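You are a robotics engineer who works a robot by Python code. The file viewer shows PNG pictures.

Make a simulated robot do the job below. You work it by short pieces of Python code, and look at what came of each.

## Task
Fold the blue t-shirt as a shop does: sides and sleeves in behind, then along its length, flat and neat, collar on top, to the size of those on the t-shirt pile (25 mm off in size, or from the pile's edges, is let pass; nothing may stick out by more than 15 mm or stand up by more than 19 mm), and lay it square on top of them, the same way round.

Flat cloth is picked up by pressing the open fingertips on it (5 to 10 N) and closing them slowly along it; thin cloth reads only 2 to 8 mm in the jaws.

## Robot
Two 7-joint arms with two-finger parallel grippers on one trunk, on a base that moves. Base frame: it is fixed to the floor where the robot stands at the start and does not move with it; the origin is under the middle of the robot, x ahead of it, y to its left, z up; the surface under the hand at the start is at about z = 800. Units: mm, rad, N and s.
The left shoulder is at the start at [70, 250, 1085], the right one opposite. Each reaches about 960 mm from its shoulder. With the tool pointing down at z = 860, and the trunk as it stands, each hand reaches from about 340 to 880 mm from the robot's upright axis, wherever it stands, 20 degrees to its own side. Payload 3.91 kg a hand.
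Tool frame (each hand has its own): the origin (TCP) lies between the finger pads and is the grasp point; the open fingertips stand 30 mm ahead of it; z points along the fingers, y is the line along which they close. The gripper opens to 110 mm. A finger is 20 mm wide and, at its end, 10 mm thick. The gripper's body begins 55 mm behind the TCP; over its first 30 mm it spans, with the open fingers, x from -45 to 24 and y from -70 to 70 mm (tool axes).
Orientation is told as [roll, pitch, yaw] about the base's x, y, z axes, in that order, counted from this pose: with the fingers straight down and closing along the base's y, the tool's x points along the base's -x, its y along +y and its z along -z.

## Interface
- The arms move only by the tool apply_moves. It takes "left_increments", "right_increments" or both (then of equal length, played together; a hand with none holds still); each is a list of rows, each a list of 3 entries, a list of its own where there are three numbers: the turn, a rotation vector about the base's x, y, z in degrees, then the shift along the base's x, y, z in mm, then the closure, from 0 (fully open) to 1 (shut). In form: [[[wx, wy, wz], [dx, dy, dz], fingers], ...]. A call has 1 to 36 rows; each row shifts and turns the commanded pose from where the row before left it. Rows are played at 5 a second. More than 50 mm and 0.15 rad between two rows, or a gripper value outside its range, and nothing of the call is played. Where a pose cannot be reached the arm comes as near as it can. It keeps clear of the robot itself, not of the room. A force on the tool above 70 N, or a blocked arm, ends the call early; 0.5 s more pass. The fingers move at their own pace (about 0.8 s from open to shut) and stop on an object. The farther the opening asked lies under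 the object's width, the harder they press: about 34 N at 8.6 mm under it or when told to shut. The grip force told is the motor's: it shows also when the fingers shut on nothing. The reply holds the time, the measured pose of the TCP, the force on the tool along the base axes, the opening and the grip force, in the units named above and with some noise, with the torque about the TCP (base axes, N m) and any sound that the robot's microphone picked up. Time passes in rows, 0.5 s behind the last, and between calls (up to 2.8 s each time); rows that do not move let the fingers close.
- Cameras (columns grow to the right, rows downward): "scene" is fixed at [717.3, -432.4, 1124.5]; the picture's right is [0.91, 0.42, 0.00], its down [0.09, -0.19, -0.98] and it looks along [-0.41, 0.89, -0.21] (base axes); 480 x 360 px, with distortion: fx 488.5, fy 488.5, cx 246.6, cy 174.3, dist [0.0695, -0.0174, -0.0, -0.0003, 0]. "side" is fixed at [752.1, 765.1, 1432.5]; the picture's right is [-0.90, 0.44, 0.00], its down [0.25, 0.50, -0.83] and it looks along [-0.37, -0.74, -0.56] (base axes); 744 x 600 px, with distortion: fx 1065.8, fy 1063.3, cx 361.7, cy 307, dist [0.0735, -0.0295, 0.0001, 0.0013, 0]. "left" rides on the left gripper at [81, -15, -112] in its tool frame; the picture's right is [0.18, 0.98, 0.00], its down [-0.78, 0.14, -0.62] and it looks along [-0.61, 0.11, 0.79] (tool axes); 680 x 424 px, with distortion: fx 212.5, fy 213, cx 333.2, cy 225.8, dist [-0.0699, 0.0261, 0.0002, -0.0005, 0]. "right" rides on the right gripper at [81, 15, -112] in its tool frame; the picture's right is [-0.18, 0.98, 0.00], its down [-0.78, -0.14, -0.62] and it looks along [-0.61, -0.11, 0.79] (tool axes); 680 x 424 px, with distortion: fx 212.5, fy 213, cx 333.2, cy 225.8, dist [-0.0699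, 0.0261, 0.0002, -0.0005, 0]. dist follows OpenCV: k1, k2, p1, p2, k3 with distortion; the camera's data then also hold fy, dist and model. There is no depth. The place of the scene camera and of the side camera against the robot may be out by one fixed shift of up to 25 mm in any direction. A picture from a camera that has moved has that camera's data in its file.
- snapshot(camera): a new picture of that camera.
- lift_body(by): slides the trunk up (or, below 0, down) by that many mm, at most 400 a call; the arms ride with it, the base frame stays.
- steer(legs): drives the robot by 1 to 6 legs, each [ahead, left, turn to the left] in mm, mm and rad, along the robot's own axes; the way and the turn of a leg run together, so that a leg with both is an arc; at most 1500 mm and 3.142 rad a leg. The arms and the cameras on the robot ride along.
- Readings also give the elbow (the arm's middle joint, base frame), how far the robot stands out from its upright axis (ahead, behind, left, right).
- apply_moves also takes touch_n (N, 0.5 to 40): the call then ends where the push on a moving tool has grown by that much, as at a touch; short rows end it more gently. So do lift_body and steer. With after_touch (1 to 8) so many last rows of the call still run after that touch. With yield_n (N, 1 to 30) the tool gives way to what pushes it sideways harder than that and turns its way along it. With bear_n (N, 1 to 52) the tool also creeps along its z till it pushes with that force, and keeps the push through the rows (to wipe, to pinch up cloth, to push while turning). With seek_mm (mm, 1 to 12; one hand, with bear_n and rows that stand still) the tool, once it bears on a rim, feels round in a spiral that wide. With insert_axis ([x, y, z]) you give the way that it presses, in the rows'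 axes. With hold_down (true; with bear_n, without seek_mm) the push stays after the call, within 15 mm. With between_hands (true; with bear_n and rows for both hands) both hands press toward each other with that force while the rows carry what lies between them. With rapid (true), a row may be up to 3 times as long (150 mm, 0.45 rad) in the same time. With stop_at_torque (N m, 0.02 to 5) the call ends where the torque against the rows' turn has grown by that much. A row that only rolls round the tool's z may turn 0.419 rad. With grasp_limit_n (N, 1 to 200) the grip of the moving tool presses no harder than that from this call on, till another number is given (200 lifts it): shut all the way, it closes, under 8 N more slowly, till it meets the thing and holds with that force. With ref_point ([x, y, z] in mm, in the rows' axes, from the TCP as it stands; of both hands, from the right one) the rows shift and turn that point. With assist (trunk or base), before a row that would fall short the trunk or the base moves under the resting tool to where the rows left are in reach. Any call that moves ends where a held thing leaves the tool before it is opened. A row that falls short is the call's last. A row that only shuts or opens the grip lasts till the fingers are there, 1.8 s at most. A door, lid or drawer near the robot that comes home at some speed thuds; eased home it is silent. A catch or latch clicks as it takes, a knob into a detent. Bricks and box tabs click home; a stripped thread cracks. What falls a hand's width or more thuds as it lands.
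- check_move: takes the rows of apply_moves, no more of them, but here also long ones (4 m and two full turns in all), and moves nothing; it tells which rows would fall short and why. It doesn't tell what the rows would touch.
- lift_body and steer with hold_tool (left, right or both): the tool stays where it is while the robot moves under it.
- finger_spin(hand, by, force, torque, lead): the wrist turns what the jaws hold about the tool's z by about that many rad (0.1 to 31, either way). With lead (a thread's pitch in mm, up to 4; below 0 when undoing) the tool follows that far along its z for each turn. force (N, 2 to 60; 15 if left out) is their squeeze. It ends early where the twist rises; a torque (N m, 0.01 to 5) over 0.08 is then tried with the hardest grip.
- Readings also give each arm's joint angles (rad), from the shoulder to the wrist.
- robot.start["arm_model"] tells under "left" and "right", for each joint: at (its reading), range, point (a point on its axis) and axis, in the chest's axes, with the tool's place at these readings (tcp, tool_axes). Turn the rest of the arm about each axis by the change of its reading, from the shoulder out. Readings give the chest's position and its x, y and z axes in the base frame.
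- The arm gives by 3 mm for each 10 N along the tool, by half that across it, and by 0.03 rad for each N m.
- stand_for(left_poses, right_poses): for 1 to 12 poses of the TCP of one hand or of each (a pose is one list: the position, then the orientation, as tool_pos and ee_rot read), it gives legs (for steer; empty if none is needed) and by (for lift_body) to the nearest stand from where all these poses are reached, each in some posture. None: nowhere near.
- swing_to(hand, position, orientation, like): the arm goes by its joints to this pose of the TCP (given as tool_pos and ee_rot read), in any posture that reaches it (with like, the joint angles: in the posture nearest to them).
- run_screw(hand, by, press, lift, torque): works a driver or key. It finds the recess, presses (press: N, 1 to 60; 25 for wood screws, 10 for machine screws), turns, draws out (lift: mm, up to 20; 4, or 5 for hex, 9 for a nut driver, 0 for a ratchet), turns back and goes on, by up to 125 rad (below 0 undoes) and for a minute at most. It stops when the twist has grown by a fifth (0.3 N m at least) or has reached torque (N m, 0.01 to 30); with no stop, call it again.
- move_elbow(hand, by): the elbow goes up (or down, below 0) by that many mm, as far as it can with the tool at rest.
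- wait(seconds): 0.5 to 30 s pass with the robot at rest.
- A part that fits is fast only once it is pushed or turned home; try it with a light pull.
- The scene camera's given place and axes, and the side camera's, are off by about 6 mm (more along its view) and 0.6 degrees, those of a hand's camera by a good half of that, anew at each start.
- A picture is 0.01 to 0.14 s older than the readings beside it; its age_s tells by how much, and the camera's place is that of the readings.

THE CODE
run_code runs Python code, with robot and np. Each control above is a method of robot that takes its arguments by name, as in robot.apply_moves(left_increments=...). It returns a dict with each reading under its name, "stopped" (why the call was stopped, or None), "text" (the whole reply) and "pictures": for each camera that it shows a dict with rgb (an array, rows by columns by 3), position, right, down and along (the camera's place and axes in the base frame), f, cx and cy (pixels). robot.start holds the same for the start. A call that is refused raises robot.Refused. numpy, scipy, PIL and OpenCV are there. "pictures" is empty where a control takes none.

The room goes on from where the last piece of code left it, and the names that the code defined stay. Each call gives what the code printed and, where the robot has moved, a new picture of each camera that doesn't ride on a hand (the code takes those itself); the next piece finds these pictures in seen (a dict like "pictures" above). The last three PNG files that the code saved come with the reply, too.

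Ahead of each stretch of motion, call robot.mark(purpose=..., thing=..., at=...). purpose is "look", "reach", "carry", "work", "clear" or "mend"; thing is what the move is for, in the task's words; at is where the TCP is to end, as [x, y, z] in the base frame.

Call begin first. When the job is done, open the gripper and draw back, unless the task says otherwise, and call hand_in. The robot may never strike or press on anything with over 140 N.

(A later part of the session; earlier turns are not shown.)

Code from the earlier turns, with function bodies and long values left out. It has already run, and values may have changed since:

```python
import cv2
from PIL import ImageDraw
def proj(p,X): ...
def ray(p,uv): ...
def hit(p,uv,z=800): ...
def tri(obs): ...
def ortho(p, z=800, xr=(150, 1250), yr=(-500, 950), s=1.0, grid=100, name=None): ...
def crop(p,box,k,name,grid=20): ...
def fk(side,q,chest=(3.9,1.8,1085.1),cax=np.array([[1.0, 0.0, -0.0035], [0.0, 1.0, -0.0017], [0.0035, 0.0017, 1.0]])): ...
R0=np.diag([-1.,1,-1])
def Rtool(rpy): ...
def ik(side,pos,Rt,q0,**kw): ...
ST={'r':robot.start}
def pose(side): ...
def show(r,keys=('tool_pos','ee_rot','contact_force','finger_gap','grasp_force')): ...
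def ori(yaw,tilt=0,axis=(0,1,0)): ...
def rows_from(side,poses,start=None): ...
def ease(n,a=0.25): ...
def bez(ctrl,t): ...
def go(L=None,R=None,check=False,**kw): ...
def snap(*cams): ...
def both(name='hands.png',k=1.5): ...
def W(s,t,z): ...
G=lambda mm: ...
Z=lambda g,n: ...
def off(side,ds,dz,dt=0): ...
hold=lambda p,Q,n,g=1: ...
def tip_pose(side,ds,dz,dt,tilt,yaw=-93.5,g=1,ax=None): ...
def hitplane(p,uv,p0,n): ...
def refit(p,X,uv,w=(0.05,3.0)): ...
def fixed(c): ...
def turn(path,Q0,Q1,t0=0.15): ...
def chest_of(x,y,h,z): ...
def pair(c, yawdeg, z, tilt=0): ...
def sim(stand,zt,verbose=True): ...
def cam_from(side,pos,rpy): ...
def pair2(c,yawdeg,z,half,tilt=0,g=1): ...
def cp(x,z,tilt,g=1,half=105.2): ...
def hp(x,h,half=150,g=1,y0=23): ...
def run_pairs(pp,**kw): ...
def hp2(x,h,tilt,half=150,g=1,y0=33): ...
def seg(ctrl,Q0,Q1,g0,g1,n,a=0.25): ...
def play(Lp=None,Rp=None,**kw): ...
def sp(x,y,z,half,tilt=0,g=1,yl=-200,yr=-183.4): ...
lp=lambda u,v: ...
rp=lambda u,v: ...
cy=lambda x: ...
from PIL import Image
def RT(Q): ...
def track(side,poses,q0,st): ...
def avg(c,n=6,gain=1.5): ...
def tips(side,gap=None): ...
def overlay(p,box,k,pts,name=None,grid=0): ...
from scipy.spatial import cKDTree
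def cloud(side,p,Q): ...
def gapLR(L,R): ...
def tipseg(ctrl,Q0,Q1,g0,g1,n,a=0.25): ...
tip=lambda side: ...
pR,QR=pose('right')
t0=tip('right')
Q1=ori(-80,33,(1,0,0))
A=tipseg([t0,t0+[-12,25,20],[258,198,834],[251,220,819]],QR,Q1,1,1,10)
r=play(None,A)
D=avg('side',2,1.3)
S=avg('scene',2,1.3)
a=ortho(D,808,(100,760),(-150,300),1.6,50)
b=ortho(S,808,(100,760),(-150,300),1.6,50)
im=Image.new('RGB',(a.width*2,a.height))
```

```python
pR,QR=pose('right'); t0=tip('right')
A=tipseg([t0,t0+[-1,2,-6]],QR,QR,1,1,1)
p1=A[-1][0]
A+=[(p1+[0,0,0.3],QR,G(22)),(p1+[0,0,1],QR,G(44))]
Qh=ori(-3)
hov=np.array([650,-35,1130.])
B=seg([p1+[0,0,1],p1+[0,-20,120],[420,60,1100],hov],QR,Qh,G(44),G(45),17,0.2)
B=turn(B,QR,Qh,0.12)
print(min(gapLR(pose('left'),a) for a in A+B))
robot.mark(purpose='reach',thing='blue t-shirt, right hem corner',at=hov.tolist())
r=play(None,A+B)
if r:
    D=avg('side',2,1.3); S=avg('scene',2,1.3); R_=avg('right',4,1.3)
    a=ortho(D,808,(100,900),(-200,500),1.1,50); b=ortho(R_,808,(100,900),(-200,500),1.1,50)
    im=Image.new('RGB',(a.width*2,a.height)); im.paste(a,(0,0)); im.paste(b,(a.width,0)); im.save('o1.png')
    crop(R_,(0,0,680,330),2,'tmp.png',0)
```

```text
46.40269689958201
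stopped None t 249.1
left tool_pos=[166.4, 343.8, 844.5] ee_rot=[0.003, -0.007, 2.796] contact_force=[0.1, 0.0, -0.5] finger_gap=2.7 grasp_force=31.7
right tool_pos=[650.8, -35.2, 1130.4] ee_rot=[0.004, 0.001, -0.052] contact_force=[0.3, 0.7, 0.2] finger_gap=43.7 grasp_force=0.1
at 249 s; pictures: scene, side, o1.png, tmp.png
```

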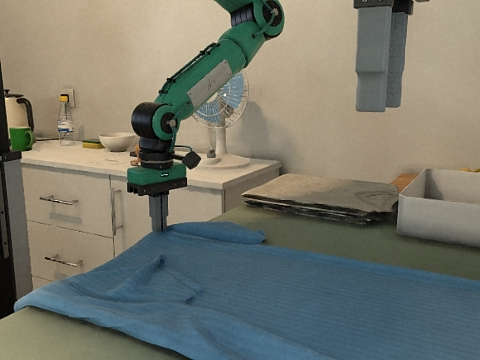

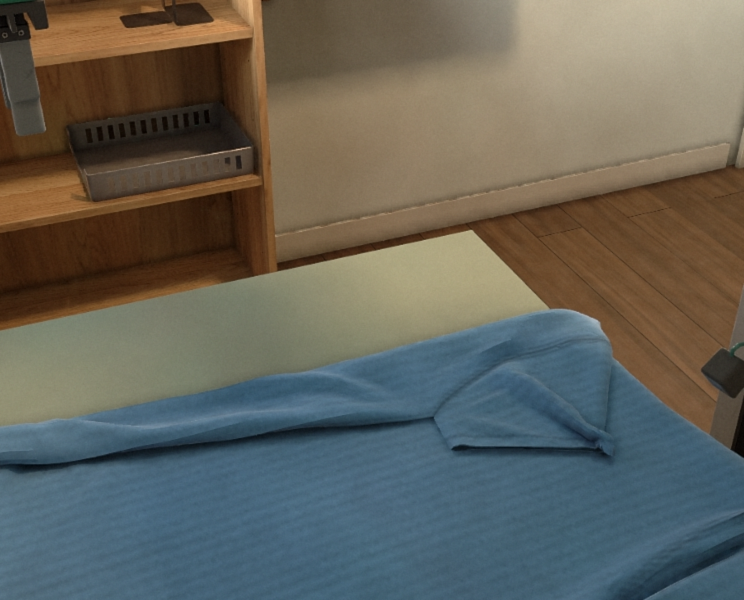

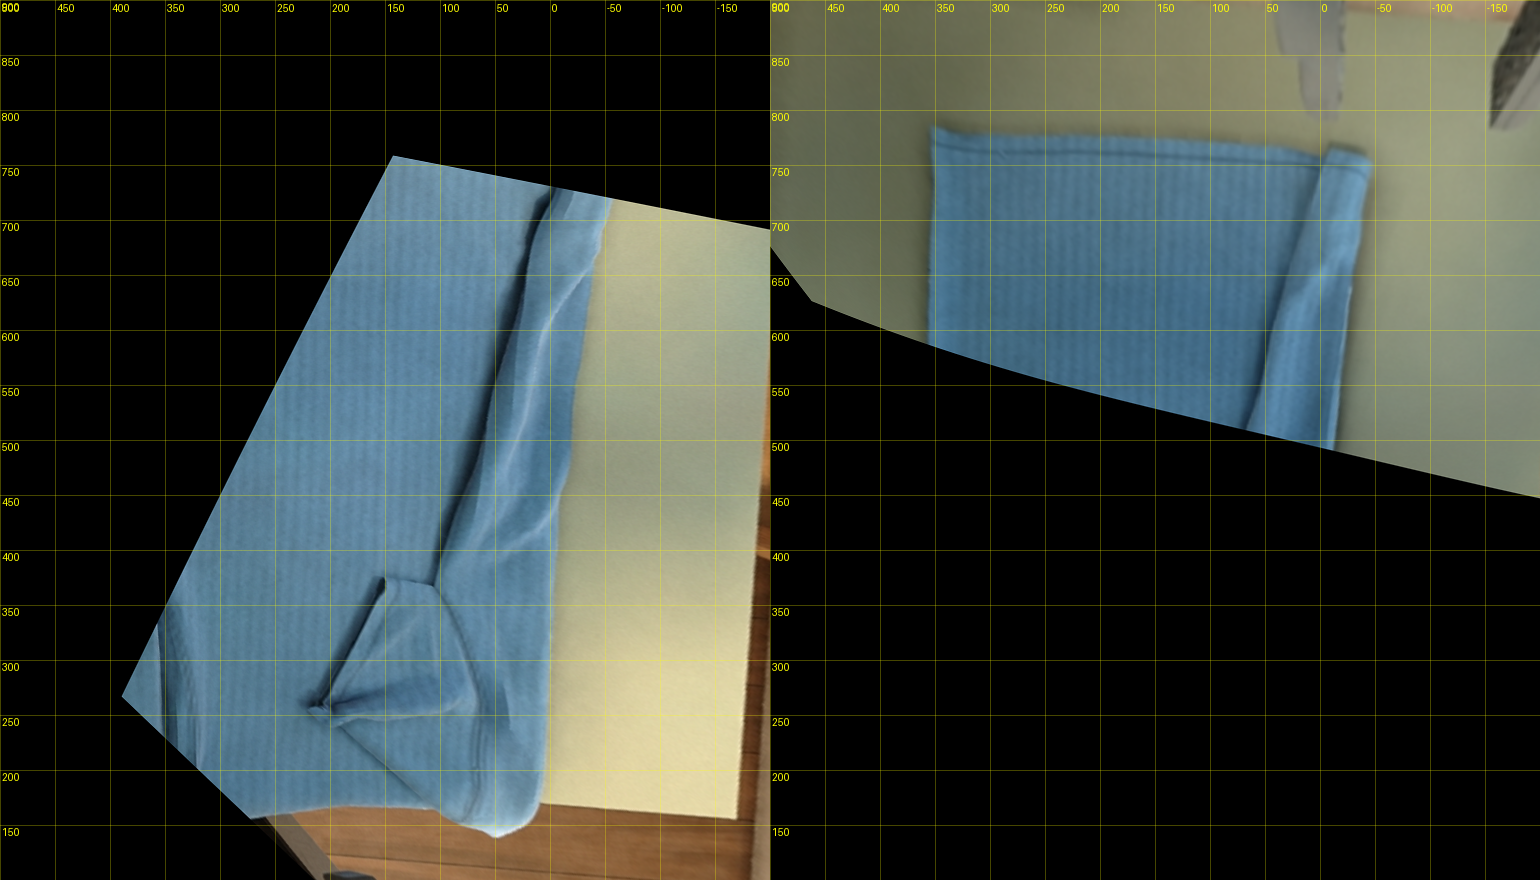

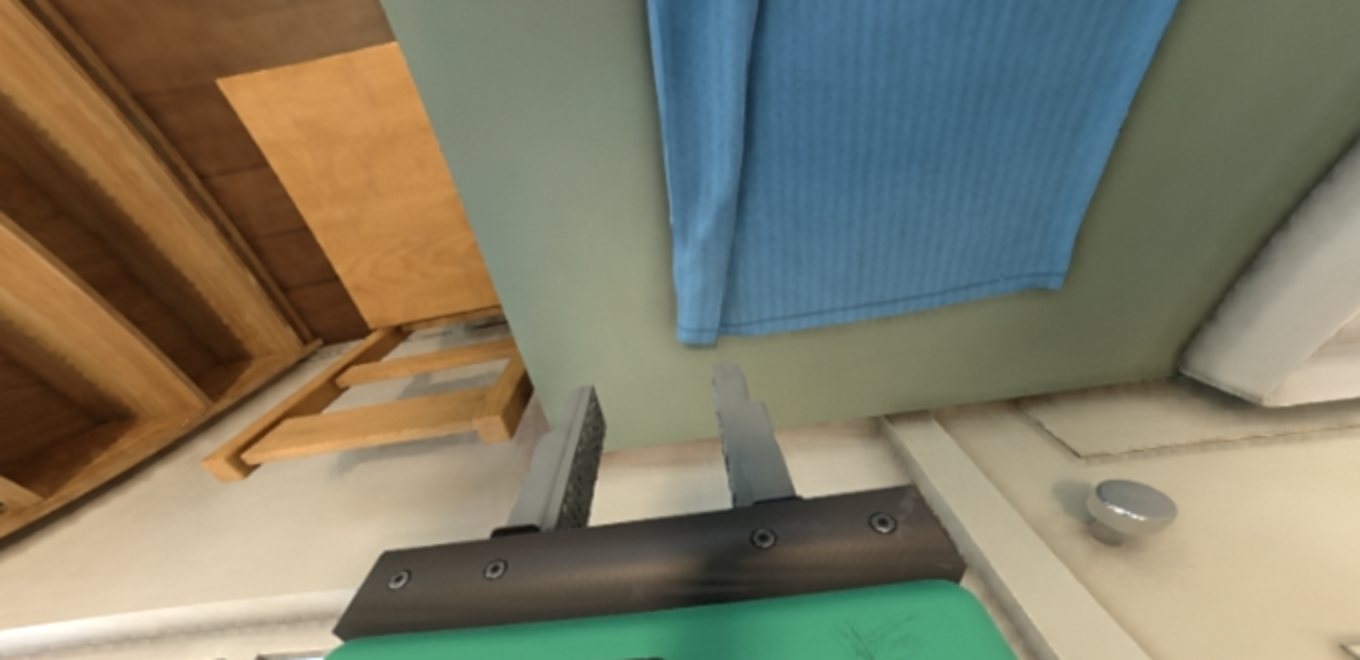

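```python
R_=avg('right',12,1.0); D=avg('side',8,1.0); RH=dict(R_)
def enh(im,sig=12,k=6):
    a=np.asarray(im).astype(np.float32).mean(2); b=cv2.GaussianBlur(a,(0,0),sig); return Image.fromarray(np.clip(128+k*(a-b)/(b+5)*100,0,255).astype(np.uint8))
o=ortho(R_,806,(500,820),(-100,400),2.8,0); e=enh(o).convert('RGB'); d=ImageDraw.Draw(e)
for y in range(-100,401,50): d.text(((400-y)*2.8,2),str(y),fill=(255,0,0)); d.line([((400-y)*2.8,0),((400-y)*2.8,15)],fill=(255,0,0))
for x in range(500,821,50): d.text((2,(820-x)*2.8),str(x),fill=(255,0,0))
e.save('o1.png')
o=ortho(D,806,(140,760),(-100,400),2.4,0); e=enh(o,12,9).convert('RGB'); d=ImageDraw.Draw(e)
for y in range(-100,401,50): d.text(((400-y)*2.4,2),str(y),fill=(255,0,0)); d.line([((400-y)*2.4,0),((400-y)*2.4,15)],fill=(255,0,0))
for x in range(150,761,50): d.text((2,(760-x)*2.4),str(x),fill=(255,0,0))
e.save('o2.png')
q=dict(R_); q['rgb']=np.clip(R_['rgb']*1.3,0,255).astype(np.uint8); crop(q,(310,60,400,185),9,'tmp.png',0)
```

```text
at 249 s; pictures: o1.png, o2.png, tmp.png
```

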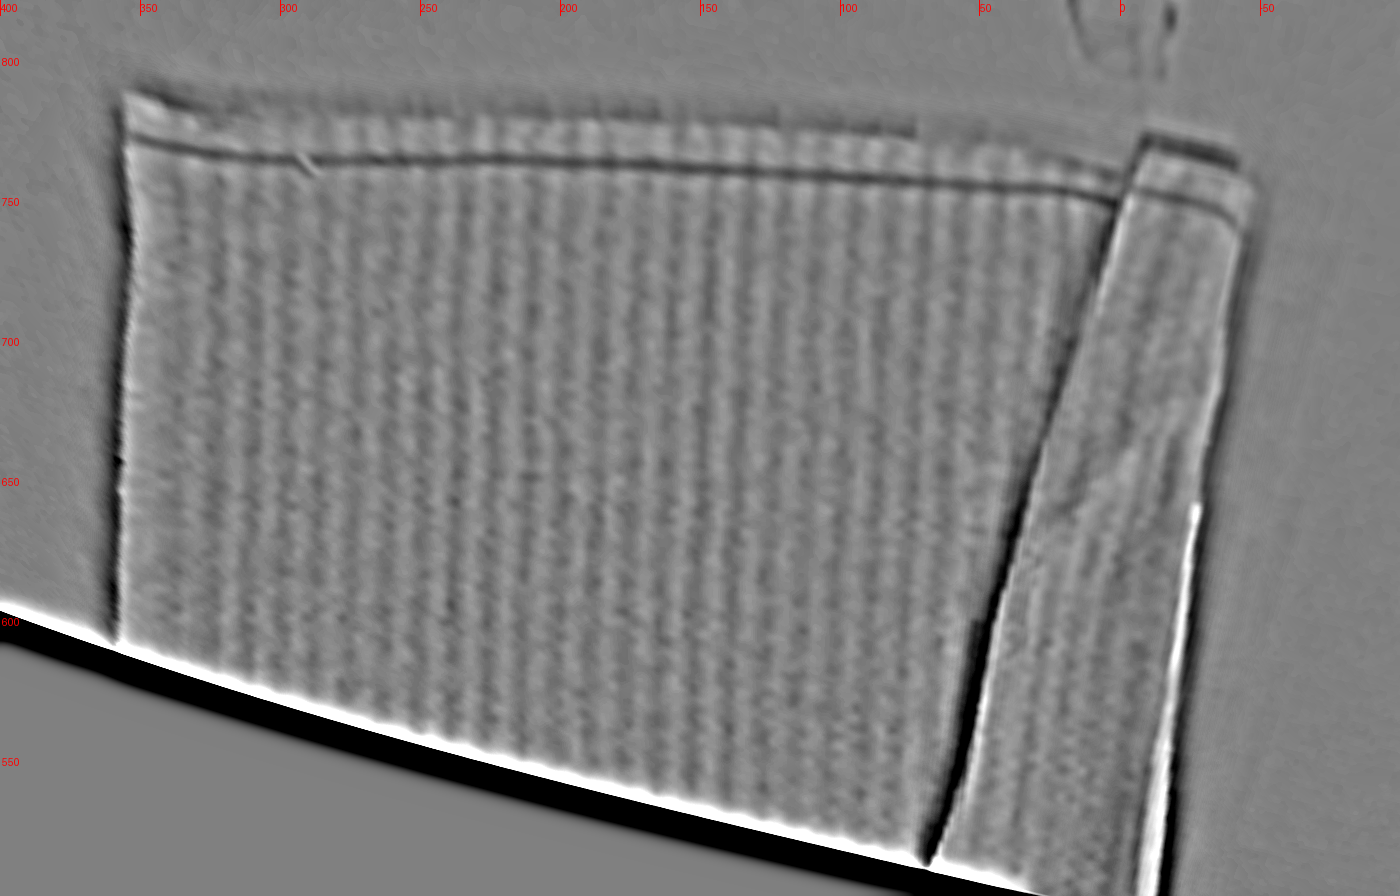

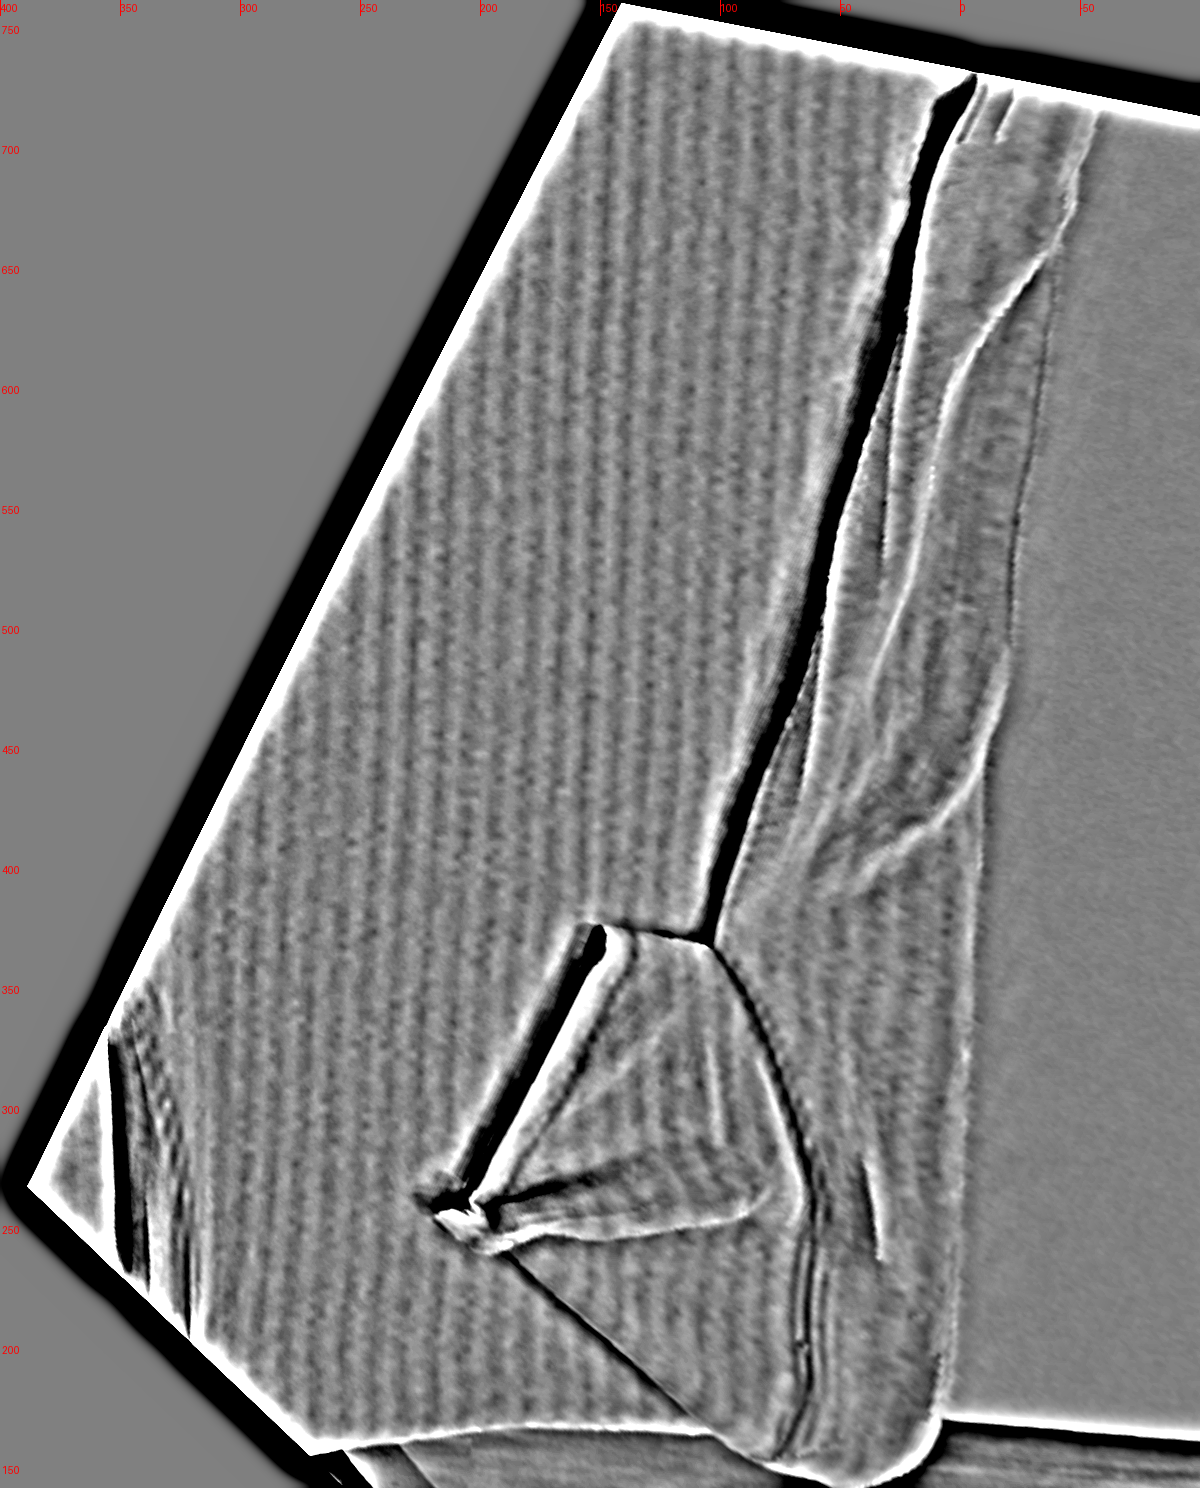

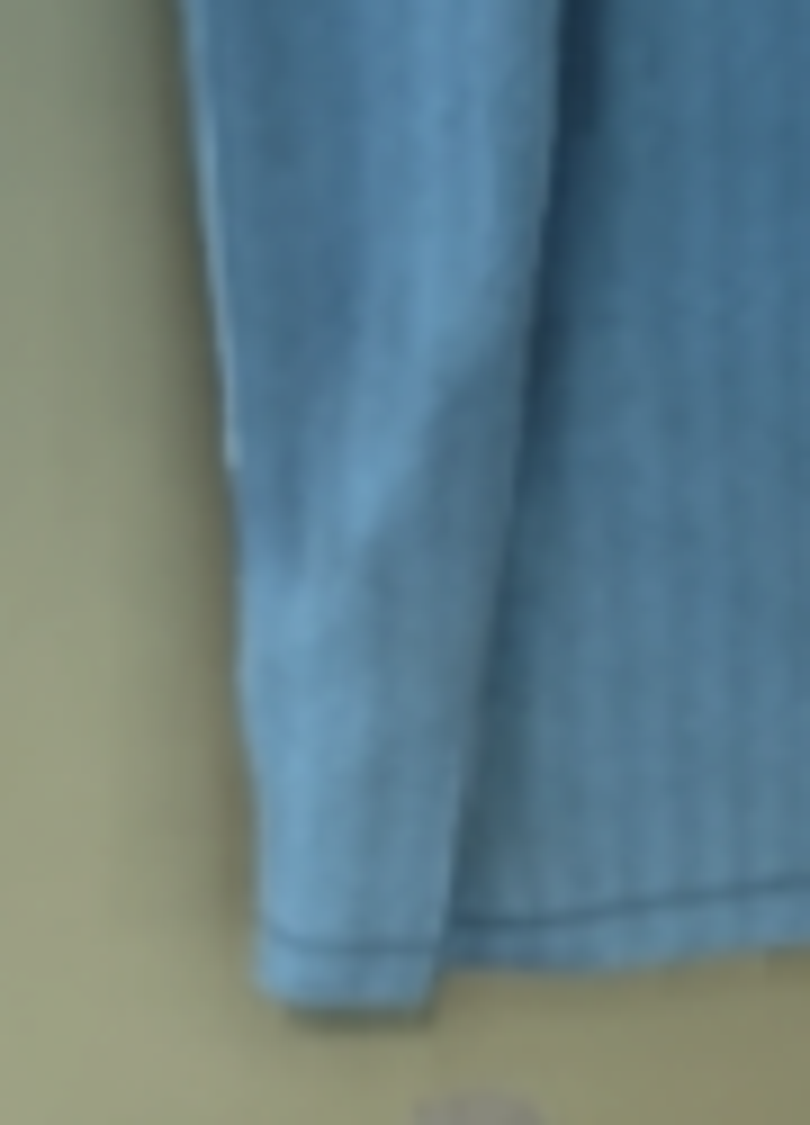

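```python
r=ST['r']; qL=np.array(r['left_joint angles']); qR=np.array(r['right_joint angles']); print(qR)
np.set_printoptions(precision=2,suppress=True)
Rp=[((651,-35,935),ori(-3)),((745,-8,838),ori(-3)),((765,90,845),ori(-3)),((765,345,900),ori(-3)),((765,345,834),ori(-3)),((765,270,940),ori(-3)),((768,172,845),ori(-3))]
Lp=[((166,344,844),ori(-200)),((172,290,900),ori(-192)),((165,213,850),ori(-184))]
for st in [(1,139,24,1300),(1,139,28,1310),(1,139,32,1320),(1,139,30,1330)]:
    a=track('left',Lp,qL,st); b=track('right',Rp,qR,st)
    print(st,a[:2],a[2][-1],b[:2],b[2][4])
```

```text
[ 1.6  0.5 -2.1  1.4 -1.4  1.  -2.2]
(1, 139, 24, 1300) (np.float64(0.0), np.float64(0.1)) [ 0.84  0.24 -1.96  2.23  0.69 -1.63 -1.52] (np.float64(63.0), np.float64(0.0)) [ 1.22 -0.12 -2.    0.11 -1.23  1.18 -2.44]
(1, 139, 28, 1310) (np.float64(0.0), np.float64(0.15)) [ 0.84  0.2  -1.97  2.18  0.69 -1.6  -1.58] (np.float64(0.0), np.float64(0.29)) [ 1.27  0.09 -2.01  0.43 -1.27  1.11 -2.27]
(1, 139, 32, 1320) (np.float64(0.0), np.float64(0.2)) [ 0.84  0.17 -1.99  2.14  0.69 -1.58 -1.64] (np.float64(0.0), np.float64(0.31)) [ 1.28  0.23 -2.01  0.59 -1.3   1.06 -2.18]
(1, 139, 30, 1330) (np.float64(0.0), np.float64(0.21)) [ 0.82  0.19 -1.99  2.13  0.67 -1.57 -1.63] (np.float64(0.0), np.float64(0.28)) [ 1.24  0.13 -2.01  0.43 -1.27  1.08 -2.26]
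at 249 s; pictures: none, as the robot has not moved
```

```python
robot.mark(purpose='reach',thing='blue t-shirt, right hem corner',at=[745,-8,838])
r=robot.steer(legs=[[0,0,0.53]],hold_tool='both'); ST['r']=r; show(r); print(r['robot x, y, heading'],r['chest position'])
if r['stopped'] is None:
    r=robot.lift_body(by=-190,hold_tool='left'); ST['r']=r; show(r); print(r['robot x, y, heading'],r['chest position'],r['left_elbow'],r['right_elbow'])
print(r['left_joint angles'],r['right_joint angles'])
R_=avg('right',4,1.3)
ortho(R_,808,(560,860),(-150,200),3.5,20,'o1.png')
crop(R_,(0,0,680,330),2,'tmp.png',0)
```

```text
stopped None t 254.1
left tool_pos=[163.7, 345.2, 845.4] ee_rot=[0.002, -0.008, 2.815] contact_force=[0.5, -0.7, -0.3] finger_gap=2.7 grasp_force=31.8
right tool_pos=[653.0, -26.5, 1129.4] ee_rot=[0.005, 0.002, -0.032] contact_force=[0.1, 0.8, 0.3] finger_gap=43.7 grasp_force=0.1
[4.7, 133.8, 0.54] [6.8, 137.4, 1505.6]
stopped None t 257.8
left tool_pos=[163.9, 345.0, 845.8] ee_rot=[0.002, -0.01, 2.815] contact_force=[0.2, -0.3, -0.3] finger_gap=2.7 grasp_force=31.6
right tool_pos=[652.8, -26.8, 940.1] ee_rot=[0.005, 0.002, -0.032] contact_force=[0.3, 0.6, 0.4] finger_gap=43.7 grasp_force=0.1
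[4.7, 133.8, 0.54] [6.0, 138.0, 1316.9] [109.0, 698.0, 1135.0] [496.1, -299.2, 1333.0]
[1.066, 0.497, -2.105, 2.262, 0.719, -1.346, -2.012] [1.803, 1.274, -2.367, 1.854, -1.67, 0.997, -1.99]
at 258 s; pictures: scene, side, o1.png, tmp.png
```

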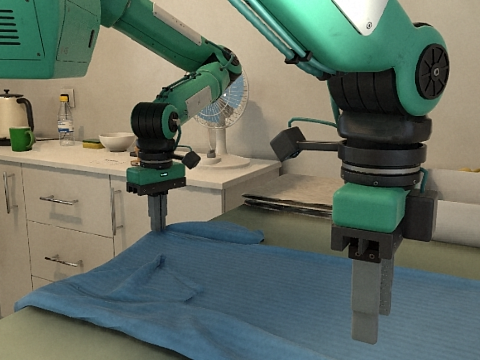

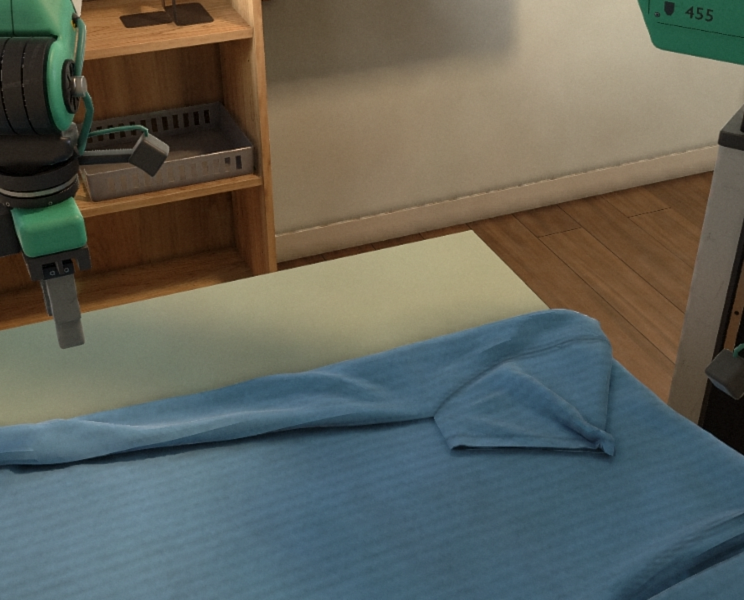

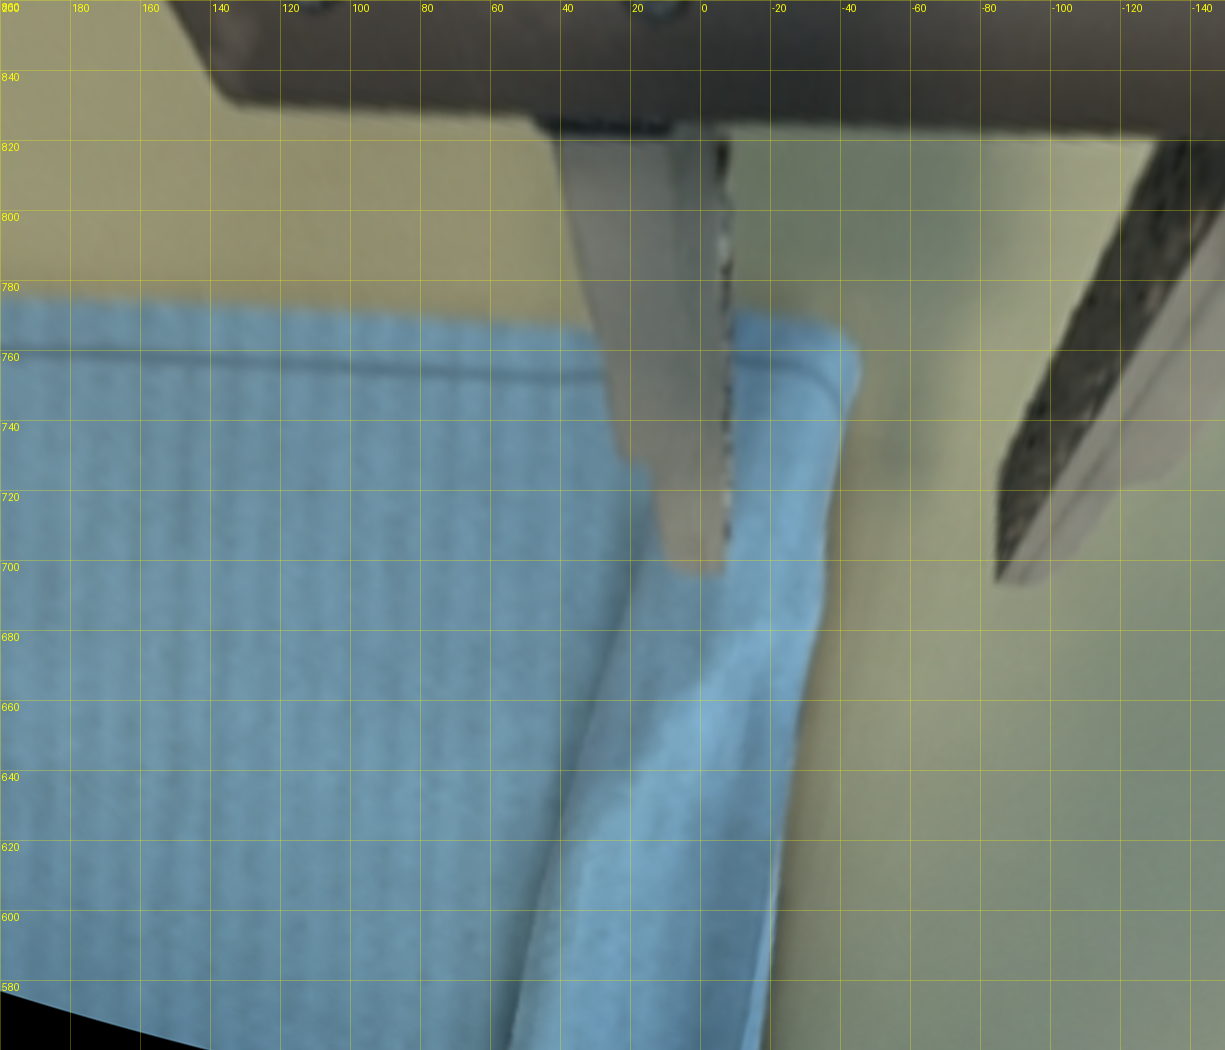

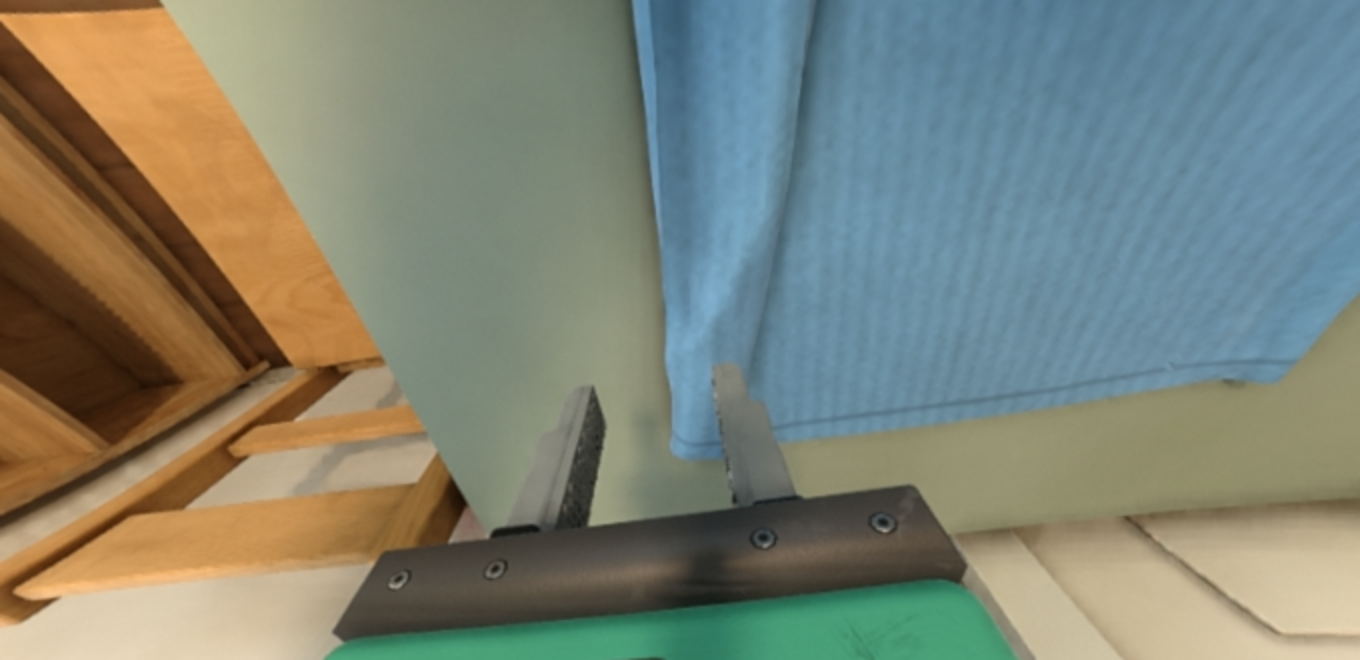

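```python
pR,QR=pose('right'); RH2=dict(R_)
Qh=ori(-8)
hov=np.array([745,-8,872.])
A=seg([pR,[735,-10,935],hov],QR,Qh,G(44),G(46),6)
r=play(None,A)
R_=avg('right',4,1.3)
a=ortho(R_,820,(680,820),(-80,70),5,10); b=crop(R_,(250,100,430,240),5,'tmp.png',10)
im=Image.new('RGB',(1650,700)); im.paste(a,(0,0)); im.paste(b,(750,0)); im.save('tmp.png')
```

```text
stopped None t 260.6
left tool_pos=[163.9, 345.0, 845.4] ee_rot=[0.002, -0.01, 2.815] contact_force=[0.1, -0.3, -0.4] finger_gap=2.7 grasp_force=32.2
right tool_pos=[744.5, -6.1, 872.4] ee_rot=[0.0, 0.002, -0.142] contact_force=[0.0, 0.7, 0.2] finger_gap=46.7 grasp_force=0.2
at 261 s; pictures: scene, side, tmp.png
```

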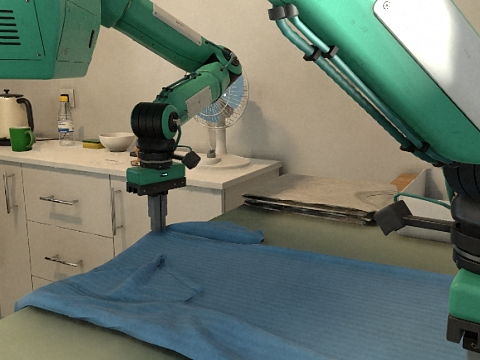

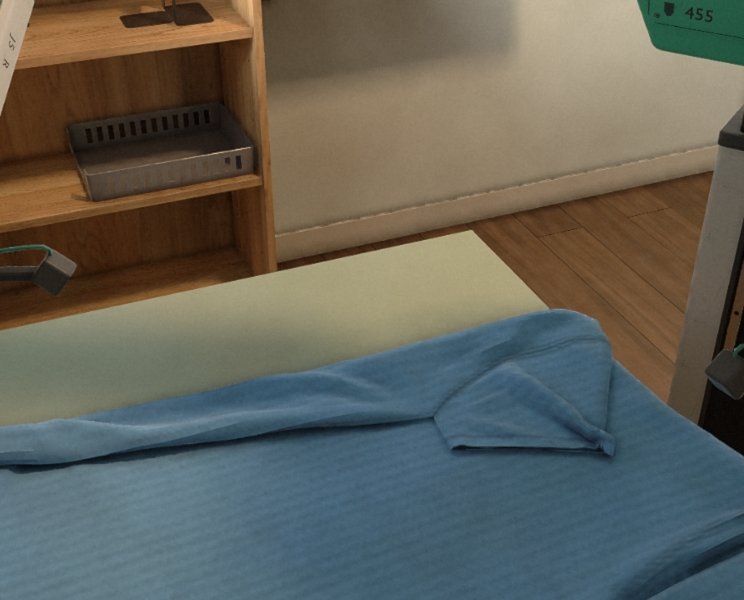

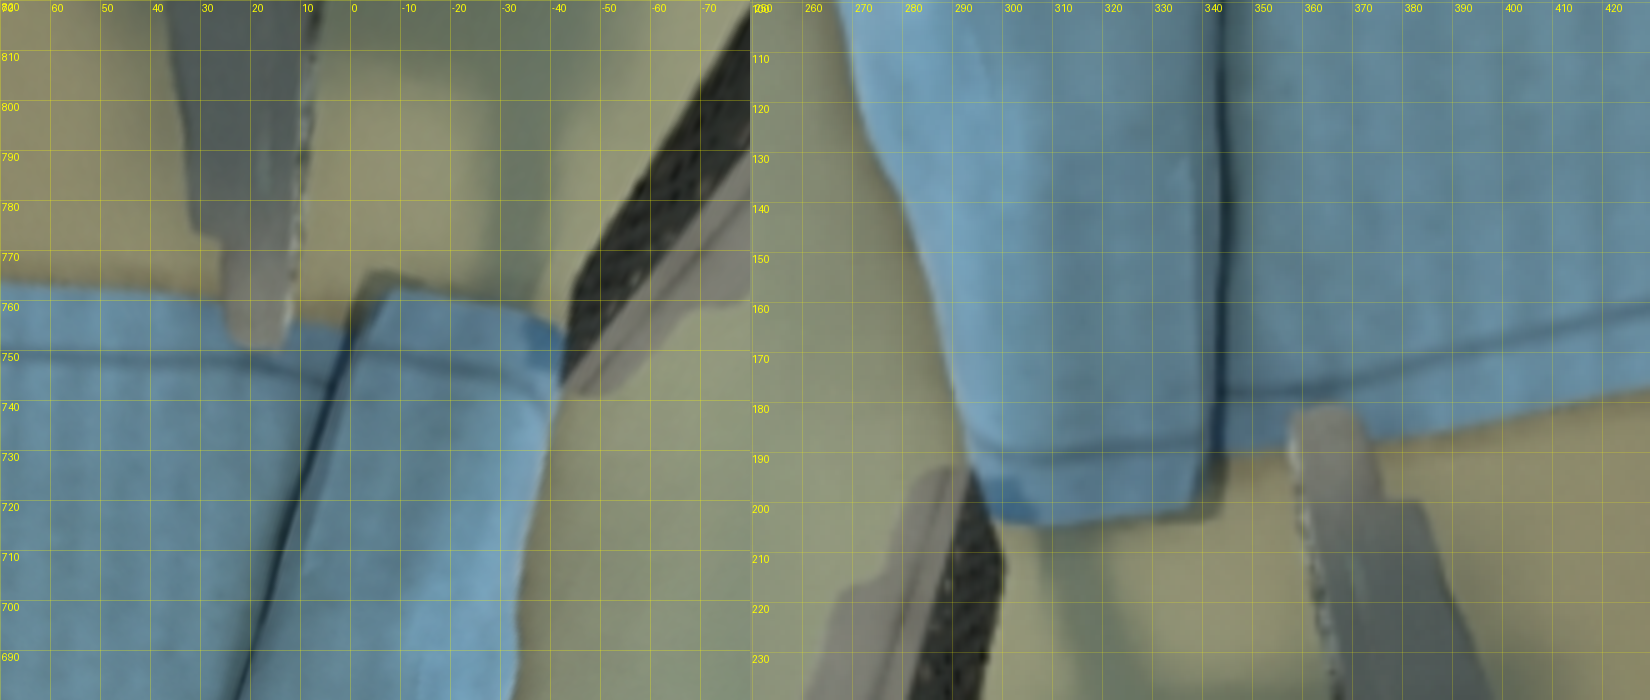

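```python
print(tri([(RH,(357.3,171.3)),(R_,(337.5,201))]))
pR,QR=pose('right'); Qh=ori(-14)
t=np.array([748,0,843.])
A=seg([pR,[748,0,862],t],QR,Qh,G(46),G(46),3)
A+=[(t-[0,0,1.2*i],Qh,G(46)) for i in range(1,10)]
r=play(None,A,touch_n=2.5)
R_=avg('right',3,1.3)
a=ortho(R_,810,(680,820),(-80,70),5,10); b=crop(R_,(250,90,430,230),5,'tmp.png',10)
im=Image.new('RGB',(1650,700)); im.paste(a,(0,0)); im.paste(b,(750,0)); im.save('tmp.png')
```

```text
(array([759.53,  -7.74, 823.93]), [np.float64(0.6618390545417776), np.float64(0.6618390545416282)])
stopped stopped in row 9 (right hand): the force on the tool changed by as much as was asked; the commanded pose now lies on the row's line, as far along as the tool got t 263.5
left tool_pos=[163.9, 345.0, 845.3] ee_rot=[0.002, -0.01, 2.815] contact_force=[0.1, -0.4, -0.5] finger_gap=2.7 grasp_force=32.0
right tool_pos=[748.0, 1.1, 838.0] ee_rot=[0.0, -0.003, -0.237] contact_force=[0.7, 1.1, 2.6] finger_gap=46.4 grasp_force=0.0
at 264 s; pictures: scene, side, tmp.png
```

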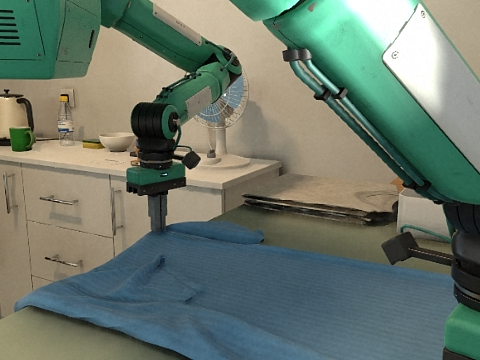

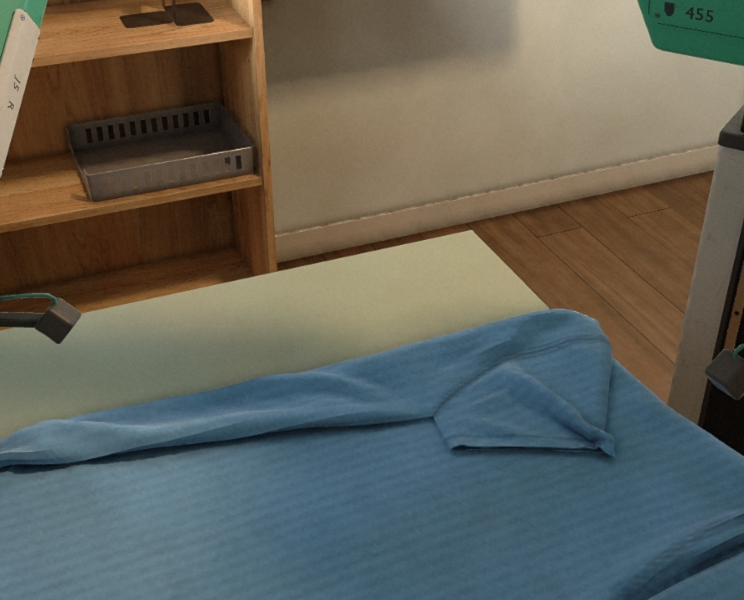

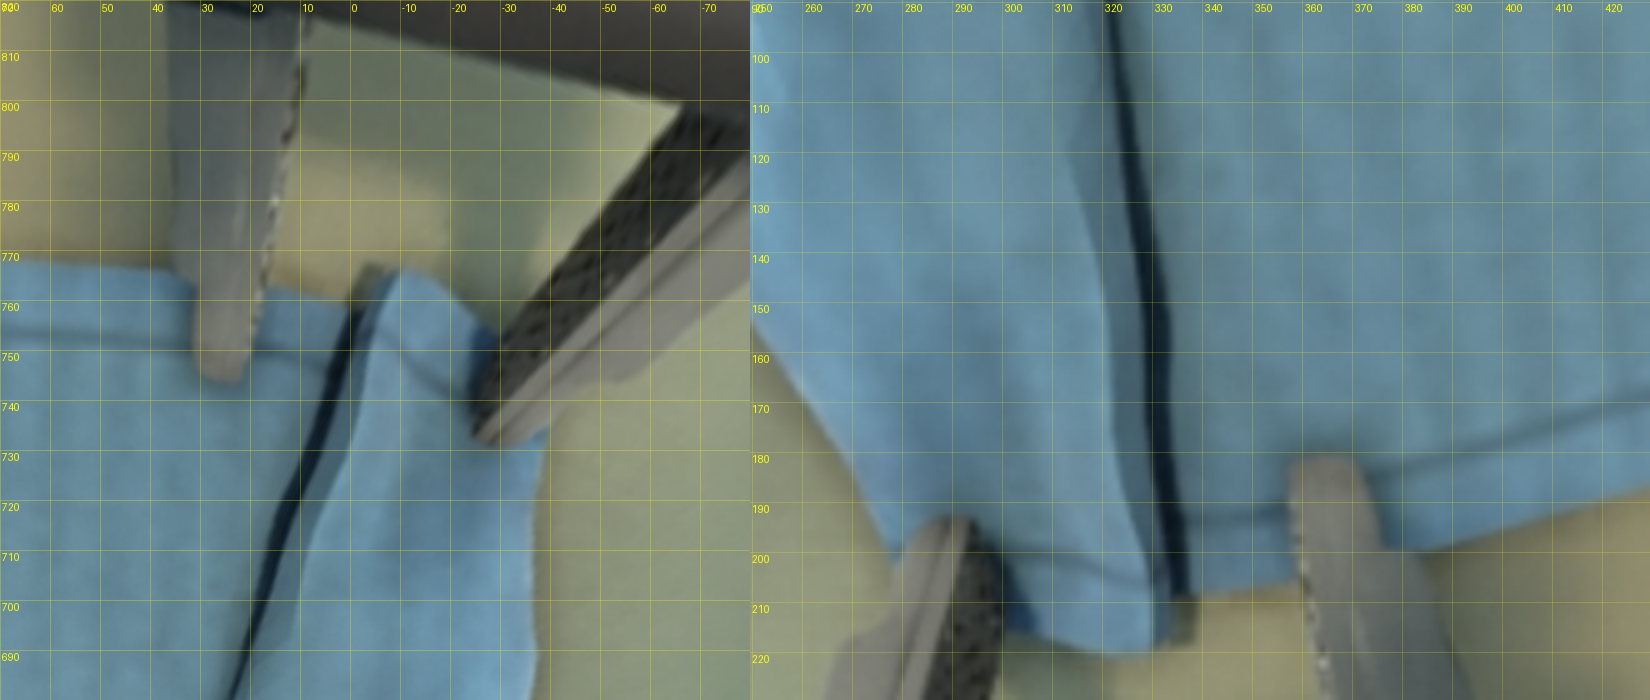

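```python
robot.mark(purpose='work',thing='blue t-shirt, right side',at=[768,85,845])
u=np.array([.24,.97,0])
rows=[[[0,0,0],(-3*u+[0,0,0.5 if i==0 else 0]).tolist(),G(g)] for i,g in enumerate((38,30,22,14,4))]+[[[0,0,0],[0,0,0.5],1],[[0,0,0],[0,0,0],1],[[0,0,0],[1,4,7],1],[[0,0,0],[2,8,8],1]]
r=robot.apply_moves(right_increments=rows); ST['r']=r; show(r)
R_=avg('right',2,1.3)
crop(R_,(180,20,500,250),4,'tmp.png',0)
```

```text
stopped None t 270.8
left tool_pos=[164.0, 345.2, 845.3] ee_rot=[0.002, -0.01, 2.815] contact_force=[0.1, -0.3, -0.3] finger_gap=2.7 grasp_force=32.2
right tool_pos=[746.8, -1.9, 853.9] ee_rot=[0.002, -0.006, -0.246] contact_force=[-0.1, 0.4, 0.2] finger_gap=4.2 grasp_force=6.9
at 271 s; pictures: scene, side, tmp.png
```

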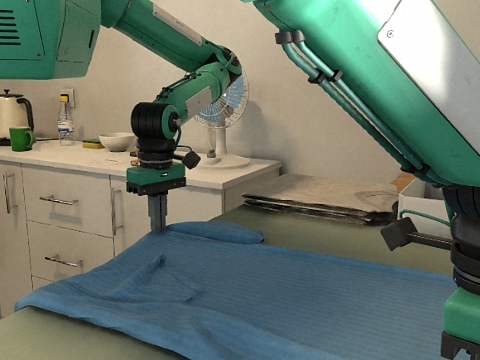

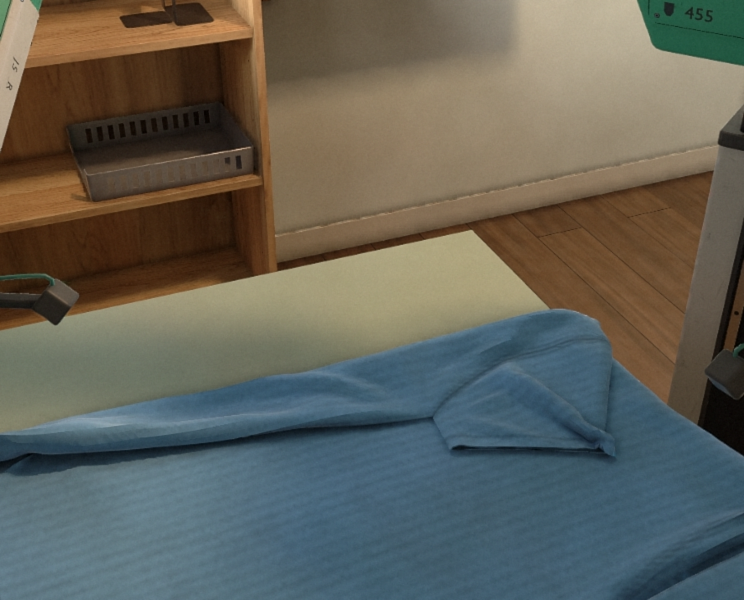

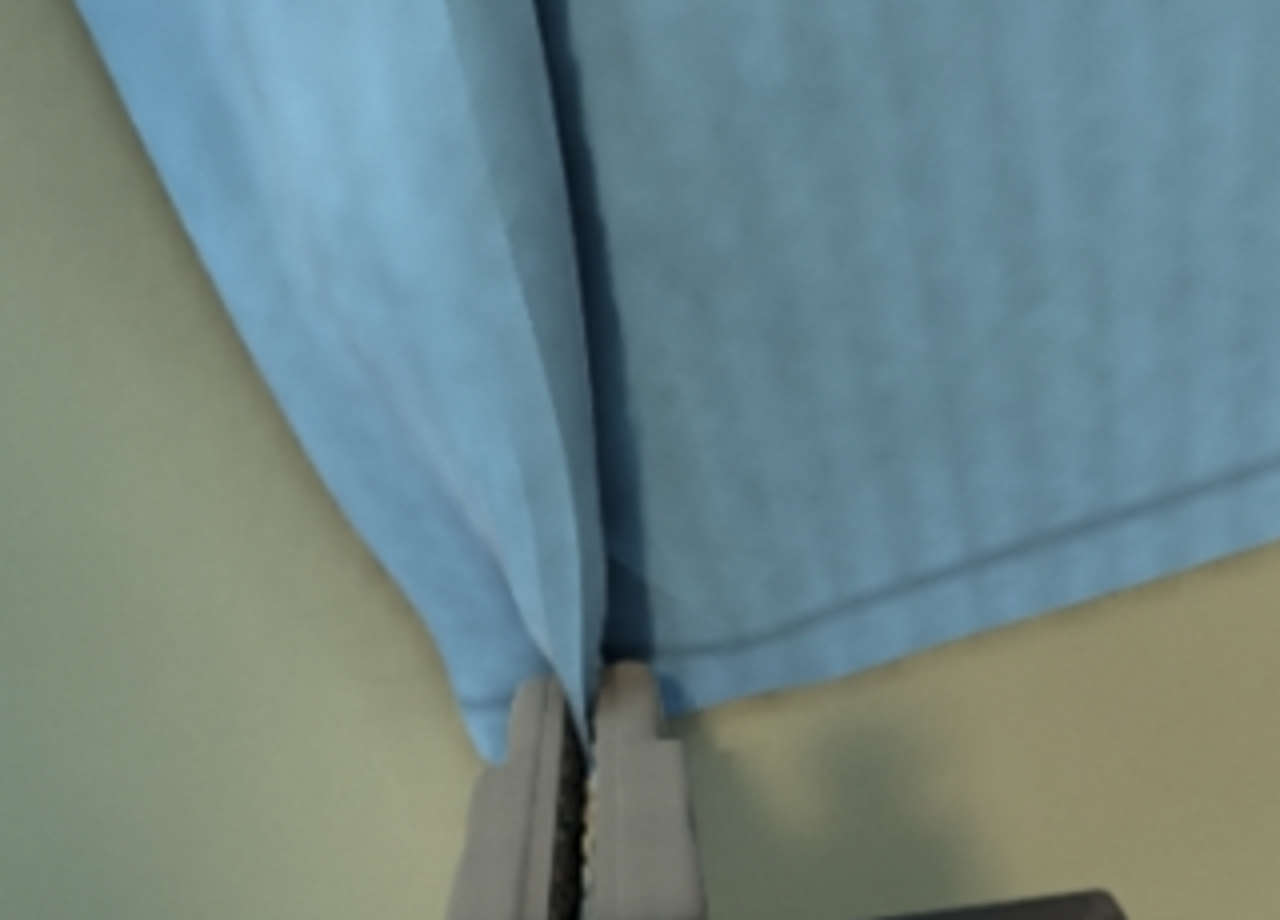

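```python
pR,QR=pose('right'); t0=tip('right')
Q1=ori(-3,28,(1,0,0))
A=tipseg([t0,t0+[5,18,22],[762,50,842],[763,64,822]],QR,Q1,1,1,8)
r=play(None,A)
R_=avg('right',3,1.3); D=avg('side',2,1.3)
a=ortho(D,810,(140,840),(-100,260),1.6,50); b=ortho(R_,808,(560,840),(-100,260),2.6,20)
im=Image.new('RGB',(a.width+b.width,a.height)); im.paste(a,(0,0)); im.paste(b,(a.width,0)); im.save('o1.png')
crop(R_,(100,0,600,260),3,'tmp.png',0)
```

```text
stopped None t 272.9
left tool_pos=[163.9, 344.9, 845.4] ee_rot=[0.002, -0.01, 2.815] contact_force=[0.2, -0.4, -0.3] finger_gap=2.7 grasp_force=31.8
right tool_pos=[763.6, 49.9, 849.0] ee_rot=[0.484, 0.024, -0.046] contact_force=[-0.7, 0.4, 0.4] finger_gap=4.2 grasp_force=6.2
at 273 s; pictures: scene, side, o1.png, tmp.png
```

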